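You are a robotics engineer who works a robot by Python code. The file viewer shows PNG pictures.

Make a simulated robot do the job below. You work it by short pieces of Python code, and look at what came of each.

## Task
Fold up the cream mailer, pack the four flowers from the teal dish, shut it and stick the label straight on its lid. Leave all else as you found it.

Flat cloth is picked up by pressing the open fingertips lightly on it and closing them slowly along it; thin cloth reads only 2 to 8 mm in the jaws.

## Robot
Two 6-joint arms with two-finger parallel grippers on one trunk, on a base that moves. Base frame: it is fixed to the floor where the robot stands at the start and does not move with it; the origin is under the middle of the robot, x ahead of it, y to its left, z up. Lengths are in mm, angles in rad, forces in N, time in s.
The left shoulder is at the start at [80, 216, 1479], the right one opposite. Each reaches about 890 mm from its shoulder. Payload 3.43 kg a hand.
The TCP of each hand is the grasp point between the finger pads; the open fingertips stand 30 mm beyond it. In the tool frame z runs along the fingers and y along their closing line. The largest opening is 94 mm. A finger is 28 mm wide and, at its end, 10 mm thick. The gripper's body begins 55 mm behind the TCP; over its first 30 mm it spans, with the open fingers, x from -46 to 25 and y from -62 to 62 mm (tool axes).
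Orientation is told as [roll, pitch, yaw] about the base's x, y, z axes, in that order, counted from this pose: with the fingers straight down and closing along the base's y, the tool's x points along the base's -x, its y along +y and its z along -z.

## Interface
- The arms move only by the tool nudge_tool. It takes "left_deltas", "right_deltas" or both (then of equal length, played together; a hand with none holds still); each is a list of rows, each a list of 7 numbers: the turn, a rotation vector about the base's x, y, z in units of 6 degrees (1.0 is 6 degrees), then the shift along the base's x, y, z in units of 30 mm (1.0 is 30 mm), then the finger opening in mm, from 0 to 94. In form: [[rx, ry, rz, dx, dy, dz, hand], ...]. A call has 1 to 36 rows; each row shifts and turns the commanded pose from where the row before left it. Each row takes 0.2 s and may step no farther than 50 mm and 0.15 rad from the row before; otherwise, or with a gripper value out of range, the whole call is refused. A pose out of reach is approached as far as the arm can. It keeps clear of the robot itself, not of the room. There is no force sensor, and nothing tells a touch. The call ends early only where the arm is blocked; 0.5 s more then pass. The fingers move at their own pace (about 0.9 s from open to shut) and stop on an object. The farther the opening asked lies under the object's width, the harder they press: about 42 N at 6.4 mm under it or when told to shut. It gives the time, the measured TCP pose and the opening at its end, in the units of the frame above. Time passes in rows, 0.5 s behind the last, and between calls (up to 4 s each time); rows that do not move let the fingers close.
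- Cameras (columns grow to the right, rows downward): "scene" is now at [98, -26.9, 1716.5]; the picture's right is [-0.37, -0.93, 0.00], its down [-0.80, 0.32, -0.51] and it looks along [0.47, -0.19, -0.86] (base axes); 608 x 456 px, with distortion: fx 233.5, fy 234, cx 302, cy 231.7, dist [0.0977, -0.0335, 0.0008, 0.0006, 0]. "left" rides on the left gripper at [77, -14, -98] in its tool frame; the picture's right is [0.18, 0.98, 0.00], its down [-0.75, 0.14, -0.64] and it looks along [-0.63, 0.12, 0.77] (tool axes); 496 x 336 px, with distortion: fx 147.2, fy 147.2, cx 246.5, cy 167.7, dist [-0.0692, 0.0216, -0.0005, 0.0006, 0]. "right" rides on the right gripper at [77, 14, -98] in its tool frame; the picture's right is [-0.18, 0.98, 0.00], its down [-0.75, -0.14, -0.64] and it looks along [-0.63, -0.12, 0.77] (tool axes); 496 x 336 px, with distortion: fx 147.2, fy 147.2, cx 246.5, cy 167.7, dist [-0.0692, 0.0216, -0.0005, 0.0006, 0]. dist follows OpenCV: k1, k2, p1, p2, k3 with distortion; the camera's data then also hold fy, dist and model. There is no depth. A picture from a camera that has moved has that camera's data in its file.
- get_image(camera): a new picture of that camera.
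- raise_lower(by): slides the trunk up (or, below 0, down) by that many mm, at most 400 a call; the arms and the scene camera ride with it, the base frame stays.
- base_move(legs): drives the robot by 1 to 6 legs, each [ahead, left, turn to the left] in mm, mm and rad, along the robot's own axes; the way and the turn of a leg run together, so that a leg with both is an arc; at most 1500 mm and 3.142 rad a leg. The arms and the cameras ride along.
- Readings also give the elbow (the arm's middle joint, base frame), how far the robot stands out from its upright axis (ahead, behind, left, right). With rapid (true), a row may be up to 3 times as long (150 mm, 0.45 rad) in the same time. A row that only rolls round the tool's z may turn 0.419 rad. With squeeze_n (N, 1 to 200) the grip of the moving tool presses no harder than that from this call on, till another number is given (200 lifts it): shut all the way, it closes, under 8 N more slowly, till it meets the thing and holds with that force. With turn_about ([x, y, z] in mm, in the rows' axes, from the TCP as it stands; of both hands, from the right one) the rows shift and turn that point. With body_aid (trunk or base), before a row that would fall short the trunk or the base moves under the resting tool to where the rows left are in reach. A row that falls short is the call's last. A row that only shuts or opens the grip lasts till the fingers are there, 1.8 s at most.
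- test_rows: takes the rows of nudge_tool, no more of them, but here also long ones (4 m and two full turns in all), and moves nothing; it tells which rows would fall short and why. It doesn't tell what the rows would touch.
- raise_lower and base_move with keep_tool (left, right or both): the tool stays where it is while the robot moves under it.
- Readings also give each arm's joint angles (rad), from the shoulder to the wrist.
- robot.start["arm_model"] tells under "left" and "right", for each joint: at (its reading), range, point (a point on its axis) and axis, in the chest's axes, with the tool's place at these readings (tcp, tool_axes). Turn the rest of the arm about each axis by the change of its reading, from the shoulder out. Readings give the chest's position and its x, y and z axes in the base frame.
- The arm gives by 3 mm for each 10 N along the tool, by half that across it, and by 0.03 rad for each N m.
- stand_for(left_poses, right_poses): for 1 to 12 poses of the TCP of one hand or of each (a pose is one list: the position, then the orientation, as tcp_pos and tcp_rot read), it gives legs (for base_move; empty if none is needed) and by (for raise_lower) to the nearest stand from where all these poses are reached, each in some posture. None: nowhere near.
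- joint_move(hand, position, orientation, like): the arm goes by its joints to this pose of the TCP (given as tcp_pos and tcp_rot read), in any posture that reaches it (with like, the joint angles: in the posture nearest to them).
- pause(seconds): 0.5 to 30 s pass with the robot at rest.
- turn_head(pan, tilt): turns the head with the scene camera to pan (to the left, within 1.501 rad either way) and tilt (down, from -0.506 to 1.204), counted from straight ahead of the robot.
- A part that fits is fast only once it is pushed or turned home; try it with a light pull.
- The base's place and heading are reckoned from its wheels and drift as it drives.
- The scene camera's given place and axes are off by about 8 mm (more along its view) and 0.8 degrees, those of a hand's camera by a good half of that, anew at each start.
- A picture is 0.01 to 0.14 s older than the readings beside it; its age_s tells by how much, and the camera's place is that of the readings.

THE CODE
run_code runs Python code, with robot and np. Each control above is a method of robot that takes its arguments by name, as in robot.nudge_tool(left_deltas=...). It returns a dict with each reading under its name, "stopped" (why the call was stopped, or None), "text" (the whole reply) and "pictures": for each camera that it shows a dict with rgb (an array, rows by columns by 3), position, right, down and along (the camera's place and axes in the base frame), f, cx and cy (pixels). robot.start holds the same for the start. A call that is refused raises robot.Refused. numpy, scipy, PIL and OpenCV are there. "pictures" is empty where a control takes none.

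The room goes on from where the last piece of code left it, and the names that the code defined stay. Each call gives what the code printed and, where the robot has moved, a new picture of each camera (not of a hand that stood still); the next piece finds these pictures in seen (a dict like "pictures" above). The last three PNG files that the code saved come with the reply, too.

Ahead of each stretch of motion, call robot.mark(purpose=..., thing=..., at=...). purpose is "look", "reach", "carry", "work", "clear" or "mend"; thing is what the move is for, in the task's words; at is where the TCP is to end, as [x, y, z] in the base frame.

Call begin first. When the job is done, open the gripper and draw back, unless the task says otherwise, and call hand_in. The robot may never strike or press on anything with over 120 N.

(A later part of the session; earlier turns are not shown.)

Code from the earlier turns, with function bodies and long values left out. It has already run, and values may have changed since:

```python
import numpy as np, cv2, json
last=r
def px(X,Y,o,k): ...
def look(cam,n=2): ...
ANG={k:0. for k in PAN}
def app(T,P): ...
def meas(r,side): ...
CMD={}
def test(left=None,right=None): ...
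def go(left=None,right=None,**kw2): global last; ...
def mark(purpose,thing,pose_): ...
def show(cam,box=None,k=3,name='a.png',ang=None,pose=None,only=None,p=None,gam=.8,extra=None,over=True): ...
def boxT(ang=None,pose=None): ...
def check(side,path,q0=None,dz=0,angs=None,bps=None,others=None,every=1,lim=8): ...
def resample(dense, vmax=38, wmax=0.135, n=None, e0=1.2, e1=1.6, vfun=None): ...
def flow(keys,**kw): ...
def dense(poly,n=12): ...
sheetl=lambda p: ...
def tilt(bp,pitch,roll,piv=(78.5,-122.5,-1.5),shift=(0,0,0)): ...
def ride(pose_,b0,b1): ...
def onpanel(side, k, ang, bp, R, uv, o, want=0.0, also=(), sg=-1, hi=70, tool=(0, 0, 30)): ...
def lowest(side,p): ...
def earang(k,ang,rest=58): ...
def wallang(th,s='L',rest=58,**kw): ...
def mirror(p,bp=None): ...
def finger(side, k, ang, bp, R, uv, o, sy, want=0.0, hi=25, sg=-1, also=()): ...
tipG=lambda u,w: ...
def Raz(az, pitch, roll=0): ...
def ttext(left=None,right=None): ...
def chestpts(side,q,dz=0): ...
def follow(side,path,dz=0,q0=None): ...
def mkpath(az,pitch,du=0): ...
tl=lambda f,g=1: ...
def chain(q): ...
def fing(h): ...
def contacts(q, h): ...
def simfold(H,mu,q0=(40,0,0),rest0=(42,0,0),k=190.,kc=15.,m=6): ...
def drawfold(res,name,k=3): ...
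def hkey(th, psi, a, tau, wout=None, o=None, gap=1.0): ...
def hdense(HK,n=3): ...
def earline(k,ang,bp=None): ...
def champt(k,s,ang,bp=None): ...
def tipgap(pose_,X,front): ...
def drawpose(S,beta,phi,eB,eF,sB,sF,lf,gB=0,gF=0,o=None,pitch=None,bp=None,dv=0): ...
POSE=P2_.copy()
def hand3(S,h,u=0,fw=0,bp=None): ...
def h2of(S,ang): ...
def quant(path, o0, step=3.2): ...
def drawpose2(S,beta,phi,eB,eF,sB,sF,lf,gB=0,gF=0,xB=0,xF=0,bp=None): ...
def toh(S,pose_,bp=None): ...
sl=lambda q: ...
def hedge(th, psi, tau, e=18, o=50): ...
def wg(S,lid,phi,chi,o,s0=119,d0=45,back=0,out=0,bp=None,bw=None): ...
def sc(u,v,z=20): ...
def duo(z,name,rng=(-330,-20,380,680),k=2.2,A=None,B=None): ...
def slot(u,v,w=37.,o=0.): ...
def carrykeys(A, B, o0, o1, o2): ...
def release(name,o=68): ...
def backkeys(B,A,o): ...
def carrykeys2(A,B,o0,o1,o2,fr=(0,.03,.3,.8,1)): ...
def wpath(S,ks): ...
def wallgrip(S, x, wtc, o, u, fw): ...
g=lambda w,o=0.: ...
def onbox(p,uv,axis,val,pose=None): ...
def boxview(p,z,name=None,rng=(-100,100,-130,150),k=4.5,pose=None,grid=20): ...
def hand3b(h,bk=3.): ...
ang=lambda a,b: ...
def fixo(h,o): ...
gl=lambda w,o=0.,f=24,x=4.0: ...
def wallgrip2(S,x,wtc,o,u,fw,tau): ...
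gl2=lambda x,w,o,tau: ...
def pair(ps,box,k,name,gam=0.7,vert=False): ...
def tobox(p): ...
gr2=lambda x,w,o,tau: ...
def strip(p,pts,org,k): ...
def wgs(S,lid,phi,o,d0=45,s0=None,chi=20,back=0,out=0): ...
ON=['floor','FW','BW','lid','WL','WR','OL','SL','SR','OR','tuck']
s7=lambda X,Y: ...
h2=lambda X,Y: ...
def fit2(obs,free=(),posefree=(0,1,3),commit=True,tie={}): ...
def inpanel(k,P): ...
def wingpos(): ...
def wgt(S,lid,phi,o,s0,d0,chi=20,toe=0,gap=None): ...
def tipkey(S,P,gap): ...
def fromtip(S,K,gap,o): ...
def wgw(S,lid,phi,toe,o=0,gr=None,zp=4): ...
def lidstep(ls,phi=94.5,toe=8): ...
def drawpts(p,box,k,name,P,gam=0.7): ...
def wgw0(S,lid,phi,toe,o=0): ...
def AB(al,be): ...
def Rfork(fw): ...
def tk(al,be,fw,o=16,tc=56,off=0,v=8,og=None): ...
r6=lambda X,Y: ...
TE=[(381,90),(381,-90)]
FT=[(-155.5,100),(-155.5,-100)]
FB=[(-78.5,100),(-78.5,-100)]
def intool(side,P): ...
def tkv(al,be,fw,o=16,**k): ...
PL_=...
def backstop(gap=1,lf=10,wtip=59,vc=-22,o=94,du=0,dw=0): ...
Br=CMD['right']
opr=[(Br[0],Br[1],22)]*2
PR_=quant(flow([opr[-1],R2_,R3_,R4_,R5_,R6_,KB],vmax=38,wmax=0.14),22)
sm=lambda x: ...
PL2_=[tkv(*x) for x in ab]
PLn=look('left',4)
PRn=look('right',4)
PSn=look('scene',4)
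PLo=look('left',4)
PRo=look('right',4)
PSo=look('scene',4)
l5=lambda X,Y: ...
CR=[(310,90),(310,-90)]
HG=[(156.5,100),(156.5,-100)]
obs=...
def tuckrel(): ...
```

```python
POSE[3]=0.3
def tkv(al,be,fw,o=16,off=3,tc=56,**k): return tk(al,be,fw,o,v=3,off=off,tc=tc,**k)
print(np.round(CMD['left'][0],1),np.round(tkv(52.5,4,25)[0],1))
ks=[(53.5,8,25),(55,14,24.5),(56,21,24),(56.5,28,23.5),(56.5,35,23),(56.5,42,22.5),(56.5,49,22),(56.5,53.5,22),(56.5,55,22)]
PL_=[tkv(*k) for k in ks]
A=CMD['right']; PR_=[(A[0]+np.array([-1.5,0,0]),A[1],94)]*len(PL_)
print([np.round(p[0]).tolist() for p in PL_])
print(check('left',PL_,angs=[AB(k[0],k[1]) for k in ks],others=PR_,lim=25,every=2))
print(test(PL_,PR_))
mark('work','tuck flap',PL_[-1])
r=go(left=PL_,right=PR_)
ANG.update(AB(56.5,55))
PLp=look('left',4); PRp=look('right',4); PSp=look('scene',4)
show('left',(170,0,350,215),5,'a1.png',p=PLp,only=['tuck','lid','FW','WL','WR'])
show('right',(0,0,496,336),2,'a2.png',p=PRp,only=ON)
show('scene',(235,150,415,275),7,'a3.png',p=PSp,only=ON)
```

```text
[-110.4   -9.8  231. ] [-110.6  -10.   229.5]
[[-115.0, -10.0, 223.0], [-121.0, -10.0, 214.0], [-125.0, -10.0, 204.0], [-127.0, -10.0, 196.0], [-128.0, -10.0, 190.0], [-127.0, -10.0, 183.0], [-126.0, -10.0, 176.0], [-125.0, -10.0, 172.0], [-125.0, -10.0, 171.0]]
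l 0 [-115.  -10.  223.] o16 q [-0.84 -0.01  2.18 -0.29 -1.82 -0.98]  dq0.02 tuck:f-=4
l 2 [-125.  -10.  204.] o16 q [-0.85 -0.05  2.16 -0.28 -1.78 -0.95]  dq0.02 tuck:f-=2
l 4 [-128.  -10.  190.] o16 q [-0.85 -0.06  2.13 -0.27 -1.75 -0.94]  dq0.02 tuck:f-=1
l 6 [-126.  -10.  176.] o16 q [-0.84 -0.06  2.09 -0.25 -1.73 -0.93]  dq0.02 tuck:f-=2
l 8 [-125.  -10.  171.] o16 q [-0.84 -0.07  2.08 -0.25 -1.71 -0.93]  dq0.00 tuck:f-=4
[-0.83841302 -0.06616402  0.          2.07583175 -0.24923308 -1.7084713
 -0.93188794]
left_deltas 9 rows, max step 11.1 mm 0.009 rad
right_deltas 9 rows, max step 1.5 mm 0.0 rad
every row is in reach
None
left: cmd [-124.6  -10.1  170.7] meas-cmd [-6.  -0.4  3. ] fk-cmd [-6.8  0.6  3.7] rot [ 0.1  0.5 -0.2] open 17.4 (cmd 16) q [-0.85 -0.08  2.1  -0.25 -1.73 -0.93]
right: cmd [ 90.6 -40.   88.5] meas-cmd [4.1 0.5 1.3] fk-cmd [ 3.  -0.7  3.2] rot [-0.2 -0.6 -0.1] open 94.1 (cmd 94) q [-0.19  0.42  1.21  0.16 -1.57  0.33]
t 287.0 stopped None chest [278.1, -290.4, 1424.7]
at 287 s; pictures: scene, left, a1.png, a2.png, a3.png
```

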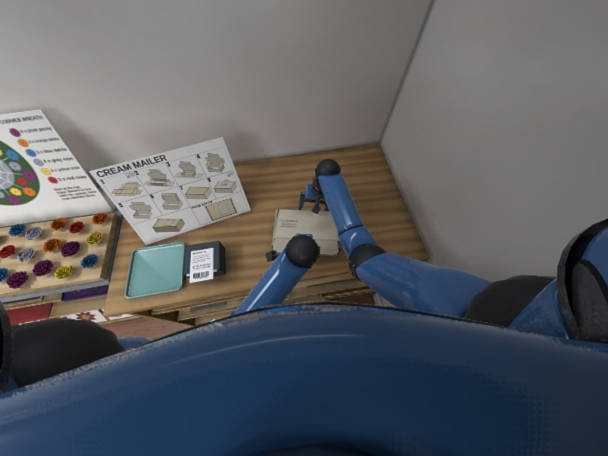

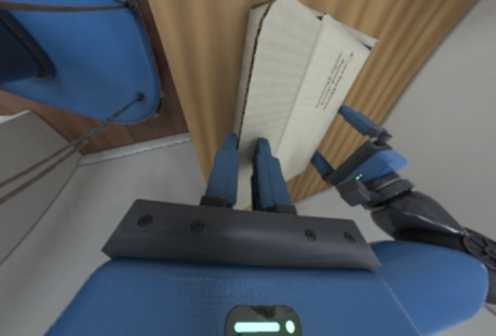

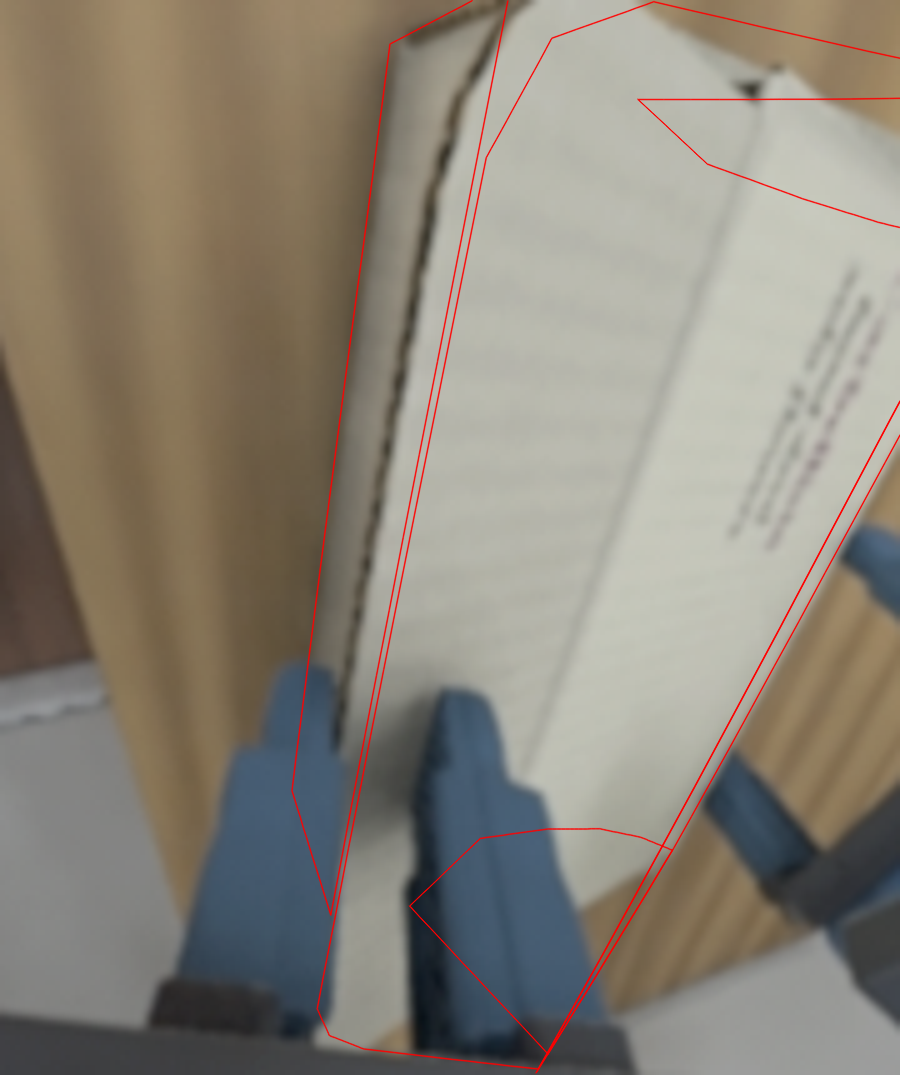

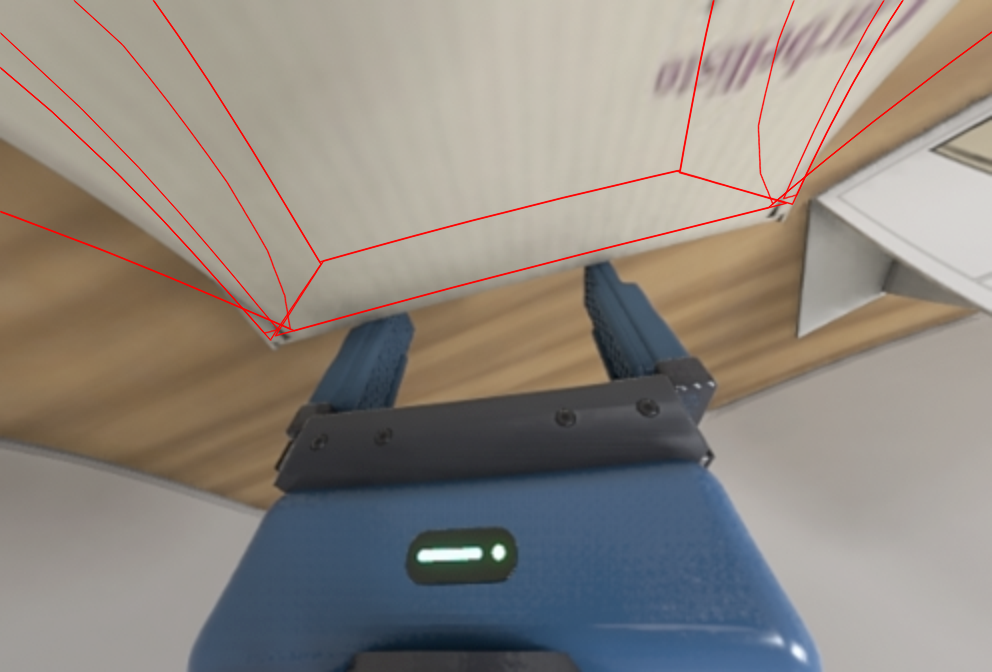

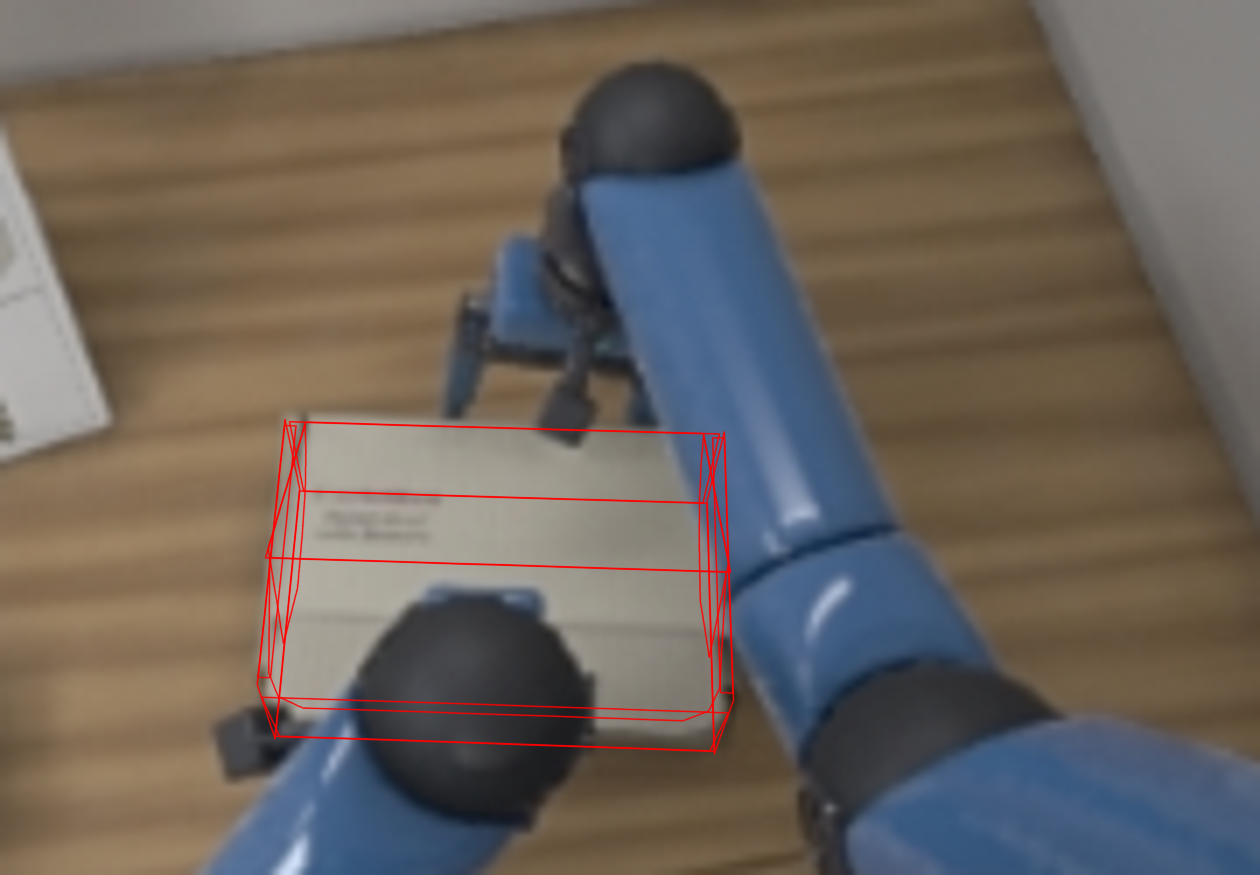

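```python
l5=lambda X,Y:px(X,Y,(170,0),5); ANG.update(AB(69,4))
obs=[(PLp,'tuck',TE,l5(430,220)),(PLp,'tuck',TE,l5(378,500)),(PLp,'tuck',TE,l5(343,700)),(PLp,'lid',(310,111),l5(783,70)),
 (PLp,'lid',CR,l5(698,280)),(PLp,'lid',CR,l5(548,720)),(PLp,'FW',FB,l5(378,150)),(PLp,'FW',FB,l5(318,600)),
 (PLp,'BW',(156.5,120),h2(754,84)),
 (PRp,'BW',(156.5,-120),h2(274,346)),(PRp,'BW',(156.5,120),h2(782,217)),(PRp,'BW',HG,h2(500,280)),
 (PRp,'lid',[(156.5,-111),(310,-111)],h2(0,138)),(PRp,'lid',[(156.5,111),(310,111)],h2(955,0)),
 (PSp,'tuck',TE,s7(650,735)),(PSp,'lid',CR,s7(650,631)),(PSp,'BW',HG,s7(400,417))]
fit2(obs,('lid','tuck'),commit=False)
fit2(obs,('lid','BW','tuck'),(0,1,2,3),commit=False)
fit2(obs,('lid','tuck'),commit=True)
show('left',(170,0,390,215),5,'a1.png',p=PLp,only=['tuck','lid','FW','BW'])
show('right',(0,0,496,336),2,'a2.png',p=PRp,only=['tuck','lid','BW'])
tuckrel()
```

```text
[  0.  -13.3   0.    0.    0.    0. ] {'lid': 72.1, 'tuck': -3.0} [-0.3  0.1  0.2  0.2  0.6  1.4 -0.2  1.7  1.2 -0.7  1.2  1.5 -2.4 -1.3
 -2.3  1.  -2.   1.3 -0.1  0.4 -0.2]
[ -3.9 -13.4   2.2  -0.1   0.    0. ] {'lid': 75.6, 'BW': 86.7, 'tuck': -4.2} [-0.2  0.1  0.2 -0.   0.4  1.2 -0.5  0.2 -0.3  0.7  1.6  0.  -1.2  0.4
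 -1.5  1.9 -1.1  0.4 -0.2  0.2  0. ]
[  0.  -13.3   0.    0.    0.    0. ] {'lid': 72.1, 'tuck': -3.0} [-0.3  0.1  0.2  0.2  0.6  1.4 -0.2  1.7  1.2 -0.7  1.2  1.5 -2.4 -1.3
 -2.3  1.  -2.   1.3 -0.1  0.4 -0.2]
alpha 71.6 beta -3.0 tip in tool [[-0.  -9.6 19.2]]
  finger y=8.7: t 50.3 n -4.5
  finger y=18.7: t 43.0 n -11.3
  finger y=-8.7: t 63.1 n 7.3
  backstop [129.8 -72.4  -2. ]
  backstop [147.5  30.1  -1.9]
at 287 s; pictures: a1.png, a2.png
```

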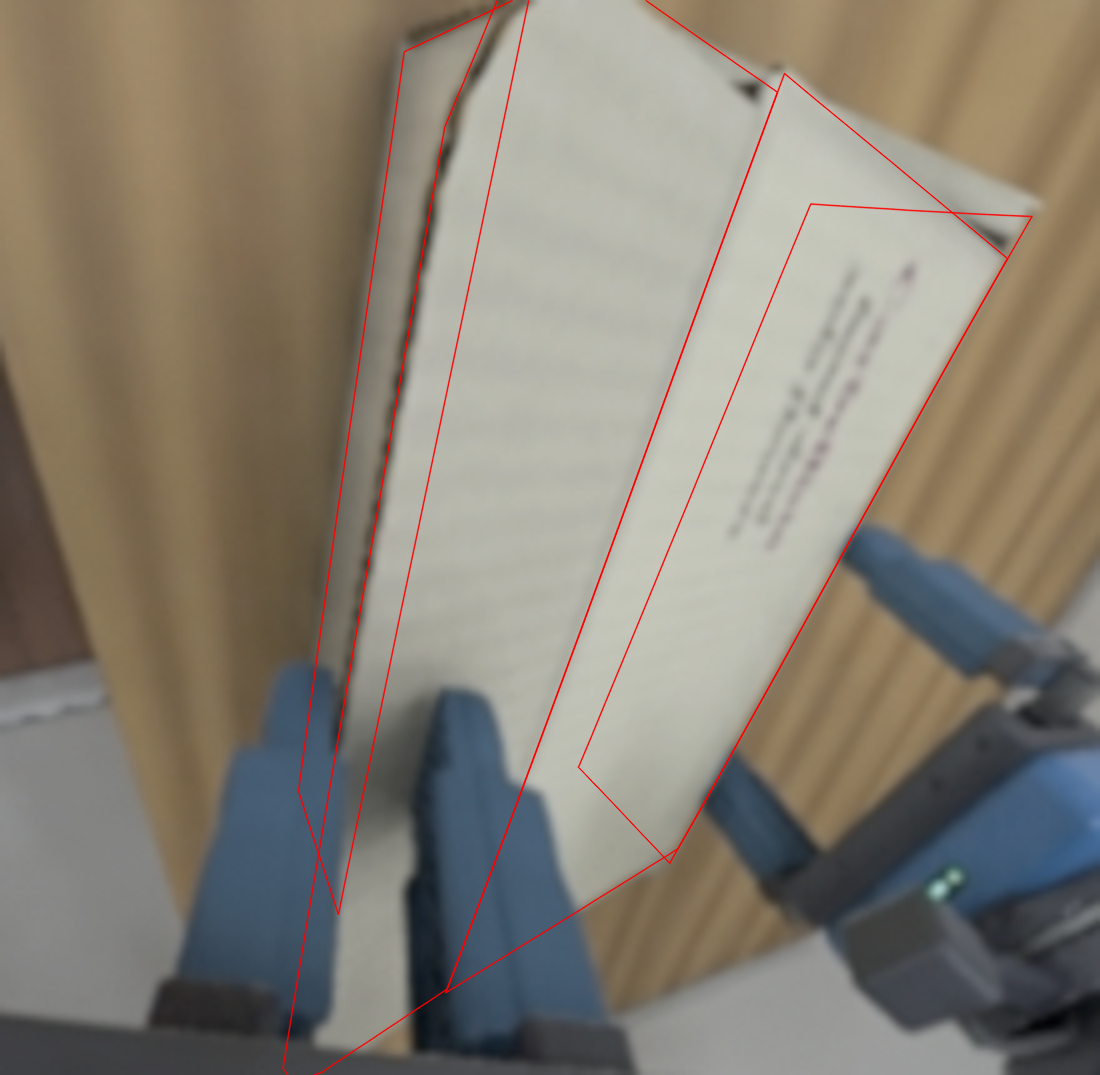

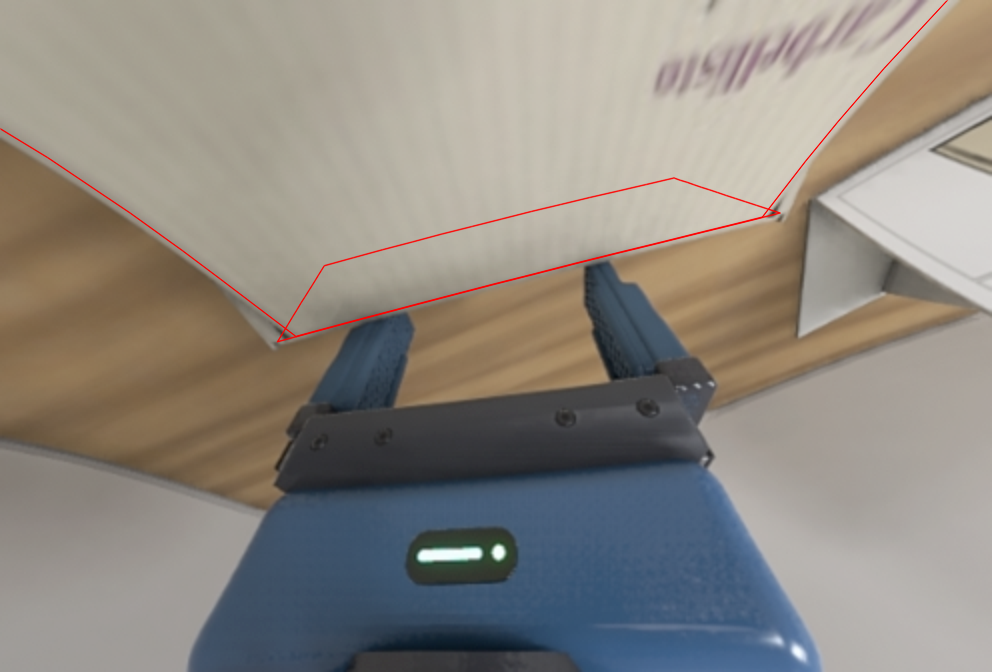

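```python
POSE[:]=[-1.5,-13.3,2,0,0,0]; ANG.update(BW=89.5,FW=85)
def tkv(al,be,fw,o=16,off=1.5,tc=56,**k): return tk(al,be,fw,o,v=3,off=off,tc=tc,**k)
from scipy.optimize import brentq
def alc(be):
    E=app(boxT()['FW'],np.array([[-155.5,30,-1.]]))[0]
    def f(al):
        T=boxT(AB(al,be))['tuck']; A_=app(T,np.array([[310,30,1.],[310,30,2.]])); return (E-A_[0])@(A_[1]-A_[0])
    return brentq(f,55,95)
print([(b,round(alc(b),1)) for b in (0,10,20,30,40,50,60,70,75,80)])
ks=[(72,0,22,50),(74,1,22,53),(78,2,22,56),(82.5,2,22,58.5),(87,2,22,60)]
ks+=[(alc(b),b,22,60-7*b/70) for b in (8,17,26,33,36)]
PL_=[tkv(a,b,f,tc=t) for a,b,f,t in ks]
print(np.round(CMD['left'][0],1),np.round(meas(last,'left')[0],1),[np.round(p[0],1).tolist() for p in PL_])
A=CMD['right']; PR_=[(A[0]+np.array([2.0,0,0]),A[1],94)]*len(PL_)
print(check('left',PL_,angs=[AB(k[0],k[1]) for k in ks],others=PR_,lim=25,every=3))
print(test(PL_,PR_))
```

```text
[(0, 90.1), (10, 89.4), (20, 88.6), (30, 87.7), (40, 86.7), (50, 85.3), (60, 83.4), (70, 80.5), (75, 78.4), (80, 75.7)]
[-124.6  -10.1  170.7] [-130.6  -10.5  173.8] [[-133.7, -10.3, 170.1], [-139.1, -10.3, 163.3], [-145.8, -10.3, 148.9], [-151.2, -10.3, 132.9], [-154.2, -10.3, 116.4], [-153.5, -10.3, 100.7], [-151.2, -10.3, 94.3], [-148.0, -10.3, 89.1], [-145.1, -10.3, 86.4], [-143.8, -10.3, 85.5]]
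l 0 [-134.  -10.  170.] o16 q [-0.86 -0.09  2.09 -0.25 -1.71 -0.92]  dq0.02 tuck:f-=-2
l 3 [-151.  -10.  133.] o16 q [-0.9  -0.15  2.04 -0.26 -1.6  -0.85]  dq0.05 tuck:f+=3
l 6 [-151.  -10.   94.] o16 q [-0.9  -0.16  1.93 -0.26 -1.48 -0.82]  dq0.02 tuck:f+=3
l 9 [-144.  -10.   86.] o16 q [-0.88 -0.15  1.89 -0.26 -1.45 -0.83]  dq0.01 tuck:f+=3
[-0.87911067 -0.1502951   0.          1.88717903 -0.25889658 -1.45278667
 -0.83073634]
left_deltas 10 rows, max step 16.8 mm 0.005 rad
right_deltas 10 rows, max step 2.0 mm 0.0 rad
every row is in reach
None
at 287 s; pictures: scene
```

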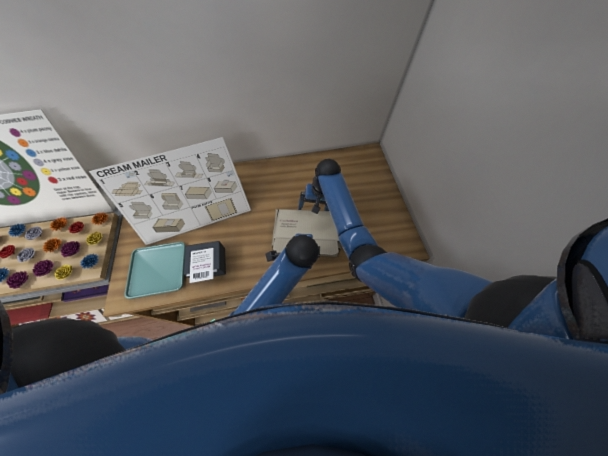

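```python
mark('mend','tuck flap',PL_[-1])
r=go(left=PL_,right=PR_)
ANG.update(AB(alc(36),36))
PLq=look('left',4); PRq=look('right',4); PSq=look('scene',4)
show('left',(170,0,450,215),4,'a1.png',p=PLq,only=['tuck','lid','FW','BW'])
show('right',(0,0,496,336),2,'a2.png',p=PRq,only=['tuck','lid','BW','OL','OR'])
show('scene',(235,150,415,275),7,'a3.png',p=PSq,only=ON)
```

```text
left: cmd [-143.8  -10.3   85.5] meas-cmd [-3.7  1.3  1.3] fk-cmd [-3.   0.5  2. ] rot [-0.2 -0.1  0.1] open 16.8 (cmd 16) q [-0.89 -0.16  1.9  -0.26 -1.46 -0.82]
right: cmd [ 92.6 -40.   88.5] meas-cmd [2.1 1.5 0.5] fk-cmd [1.  1.1 1. ] rot [-0.1 -0.1  0.3] open 94.2 (cmd 94) q [-0.19  0.43  1.2   0.16 -1.58  0.32]
t 289.4 stopped None chest [280.1, -289.2, 1424.6]
at 289 s; pictures: scene, left, a1.png, a2.png, a3.png
```

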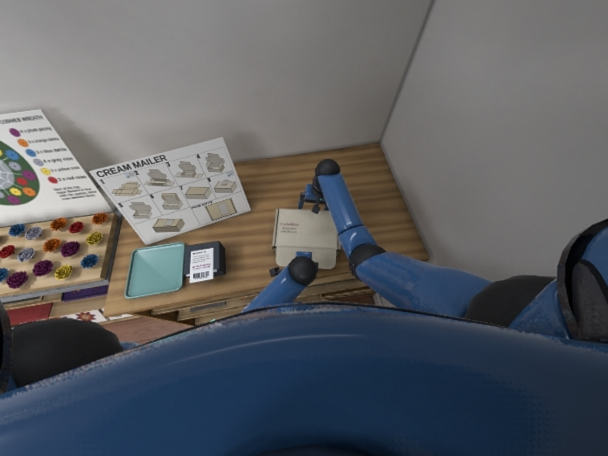

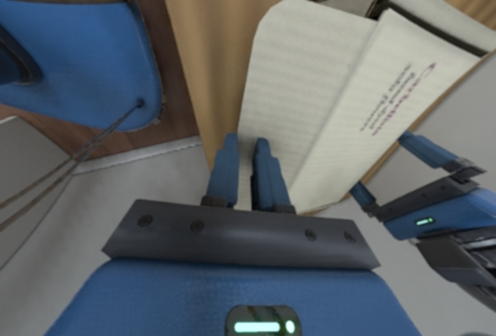

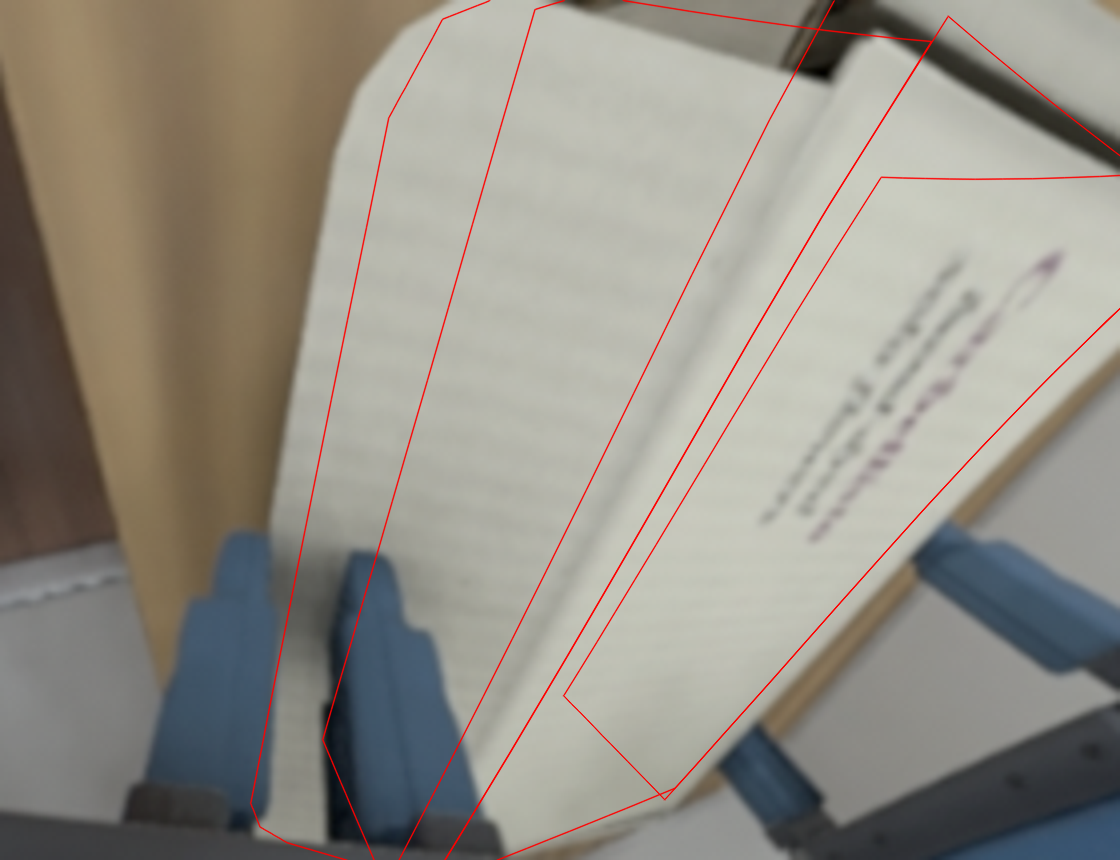

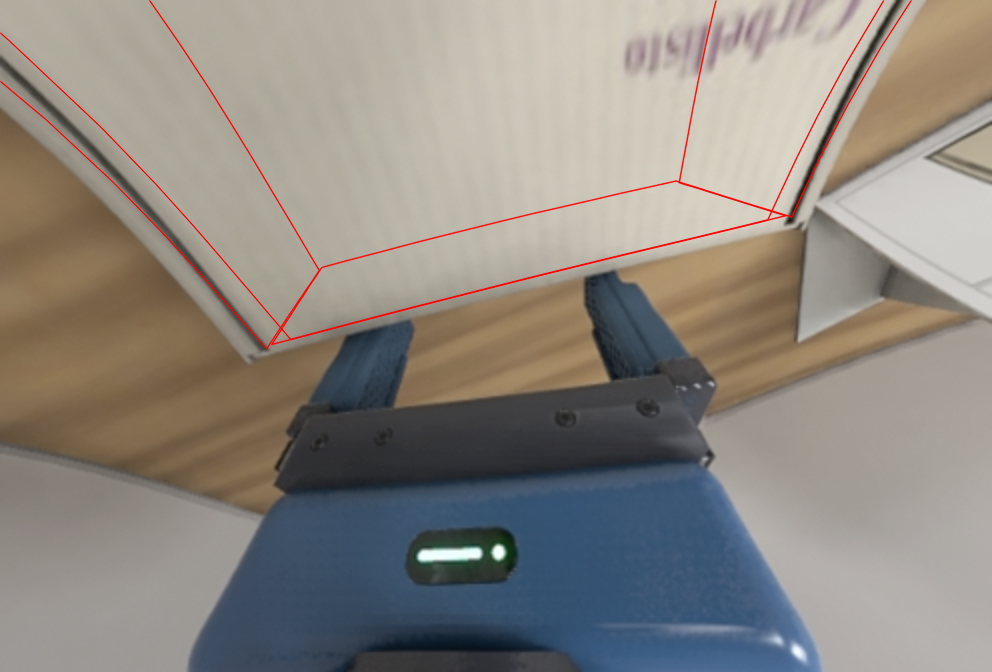

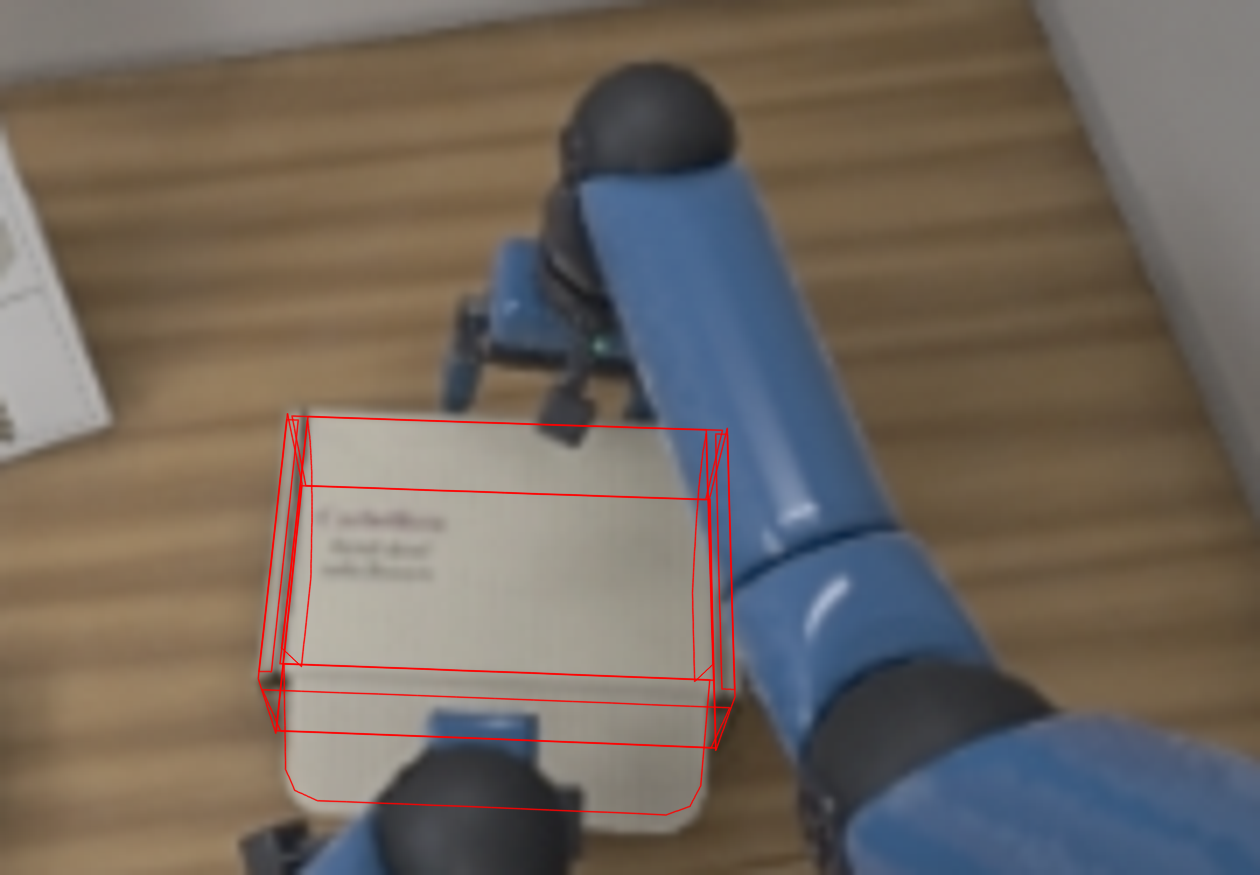

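```python
l4=lambda X,Y:px(X,Y,(170,0),4)
obs=[(PLq,'tuck',TE,l4(333,170)),(PLq,'tuck',TE,l4(294,380)),(PLq,'tuck',TE,l4(272,520)),(PLq,'lid',(310,111),l4(872,38)),(PLq,'tuck',(310,109),l4(835,78)),
 (PLq,'lid',CR,l4(712,290)),(PLq,'lid',CR,l4(520,680)),(PLq,'tuck',[(310,109),(365,107)],l4(600,14)),
 (PLq,'BW',(156.5,120),(484,57)),(PLq,'BW',HG,l4(1000,440)),
 (PRq,'BW',(156.5,-120),h2(256,358)),(PRq,'BW',(156.5,120),h2(800,226)),(PRq,'BW',HG,h2(500,291)),
 (PRq,'SR',[(-76,-208),(76,-208)],h2(0,68)),(PRq,'SL',[(-76,208),(76,208)],h2(912,0)),
 (PSq,'tuck',TE,s7(650,833)),(PSq,'lid',CR,s7(650,686)),(PSq,'BW',HG,s7(400,411)),(PSq,'OL',(-80,201.5),s7(260,680))]
fit2(obs,('lid','tuck'),(0,1,2,3,4,5),commit=False)
fit2(obs,('lid','tuck'),(0,1,2,3,4),commit=True)
show('left',(170,0,496,215),4,'a1.png',p=PLq,only=['tuck','lid','FW','BW','SL'])
show('right',(0,0,496,336),2,'a2.png',p=PRq,only=['tuck','lid','BW','SL','SR'])
tuckrel()
T=boxT(); print(np.round(app(T['floor'],np.array([[-78.5,0,0],[78.5,0,0.]])),1))
```

```text
[ -1.9 -17.2   5.5  -1.2  -1.1  -0.2] {'lid': 91.8, 'tuck': 22.5} [ 2.9  3.   2.  -3.9  3.8  2.3 -1.   1.8 -1.3  0.1  4.9 -8.5  1.  -4.4
 -5.3 -8.4 -1.9 -2.2 -2.1 -3.   0.4 -0.6 -0.6  0.1 -0.6]
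[ -2.2 -17.    5.6  -1.3  -0.9   0. ] {'lid': 92.1, 'tuck': 22.5} [ 3.   2.9  1.9 -3.8  4.   2.4 -0.8  1.8 -1.6  0.1  5.2 -8.2  1.  -4.1
 -5.9 -8.3 -1.7 -2.4 -1.9 -2.8  0.4 -0.7 -0.6  0.1 -0.7]
alpha 91.6 beta 22.5 tip in tool [[ 0.  -9.2 37.8]]
  finger y=8.4: t 53.1 n -6.9
  finger y=18.4: t 43.1 n -6.4
  finger y=-8.4: t 69.8 n -7.8
  backstop [122.2 -65.8  -6.4]
  backstop [140.2  36.6  -3.8]
[[-80.6 -15.2   4.4]
 [ 76.3 -18.7   6.8]]
at 289 s; pictures: a1.png, a2.png
```

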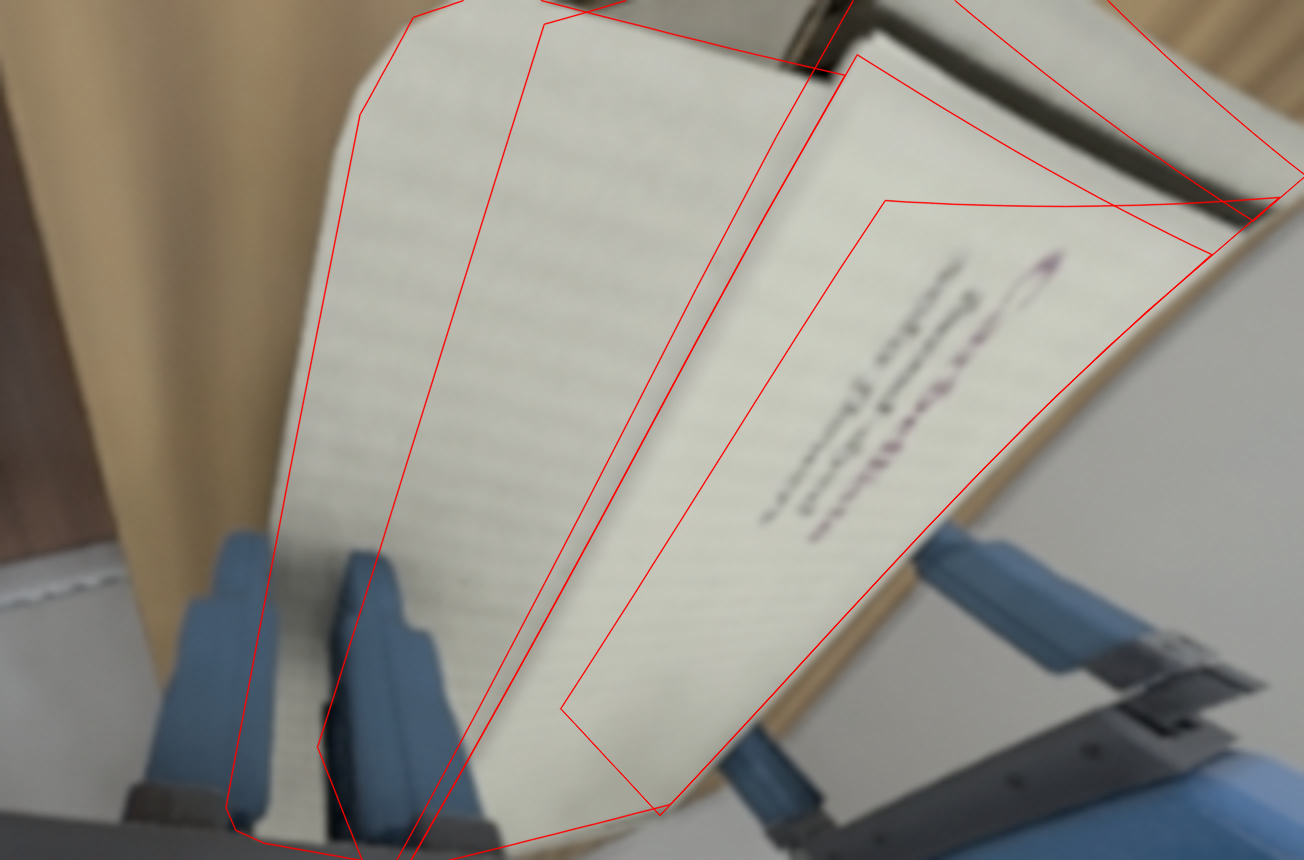

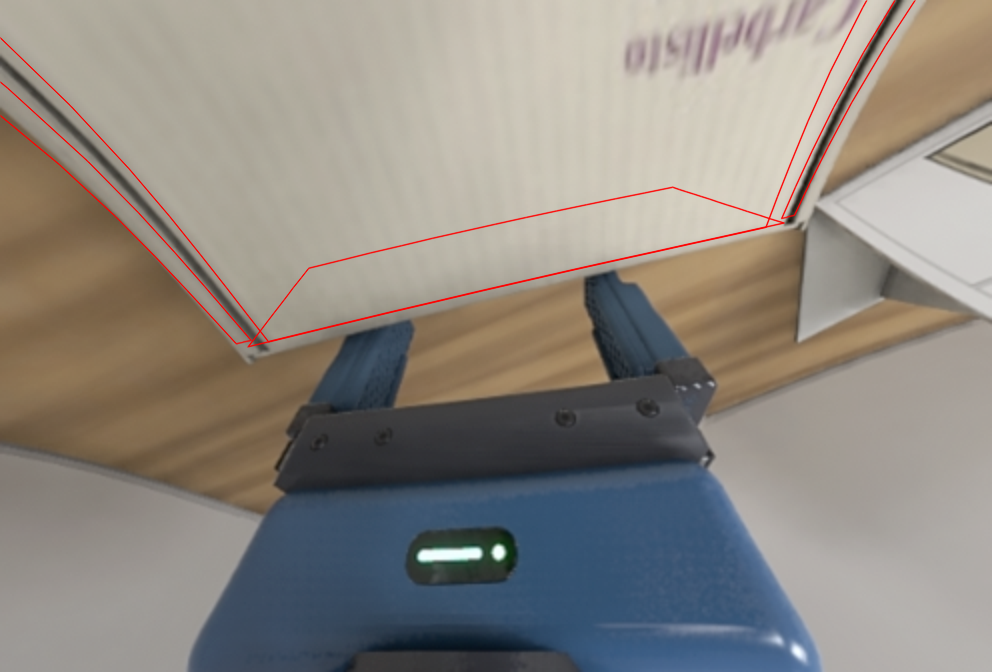

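```python
POSE[:]=[-1.5,-13.8,2,0,0,0]
ks=[(alc(b),b,22,t) for b,t in ((40,57),(47,57),(54,56.5),(60,56),(64,55.5),(65,55.5))]
PL_=[tkv(a,b,f,tc=t) for a,b,f,t in ks]
print(np.round(CMD['left'][0],1),[np.round(p[0],1).tolist() for p in PL_])
mark('work','tuck flap',PL_[-1])
r=go(left=PL_)
ANG.update(AB(alc(65),65))
PLr=look('left',4); PRr=look('right',4); PSr=look('scene',4)
show('left',(170,0,496,215),4,'a1.png',p=PLr,only=['tuck','lid','FW','BW'])
show('right',(0,0,496,336),2,'a2.png',p=PRr,only=['tuck','lid','BW','SL','SR'])
show('scene',(235,150,415,275),7,'a3.png',p=PSr,only=ON)
```

```text
[-143.8  -10.3   85.5] [[-142.7, -10.8, 83.9], [-139.5, -10.8, 82.4], [-135.7, -10.8, 82.2], [-132.2, -10.8, 83.3], [-129.7, -10.8, 84.9], [-129.1, -10.8, 85.3]]
left: cmd [-129.1  -10.8   85.3] meas-cmd [-6.   1.3 -0.2] fk-cmd [-5.7  0.7 -1. ] rot [-0.1  0.7  0. ] open 14.9 (cmd 16) q [-0.86 -0.13  1.87 -0.24 -1.46 -0.86]
right: cmd [ 92.6 -40.   88.5] meas-cmd [3.3 0.8 1.5] fk-cmd [4.8 0.6 1.5] rot [-0.  -0.6 -0.2] open 94.2 (cmd 94) q [-0.19  0.43  1.21  0.16 -1.57  0.33]
t 290.8 stopped None chest [280.6, -289.6, 1423.7]
at 291 s; pictures: scene, right, left, a1.png, a2.png, a3.png
```

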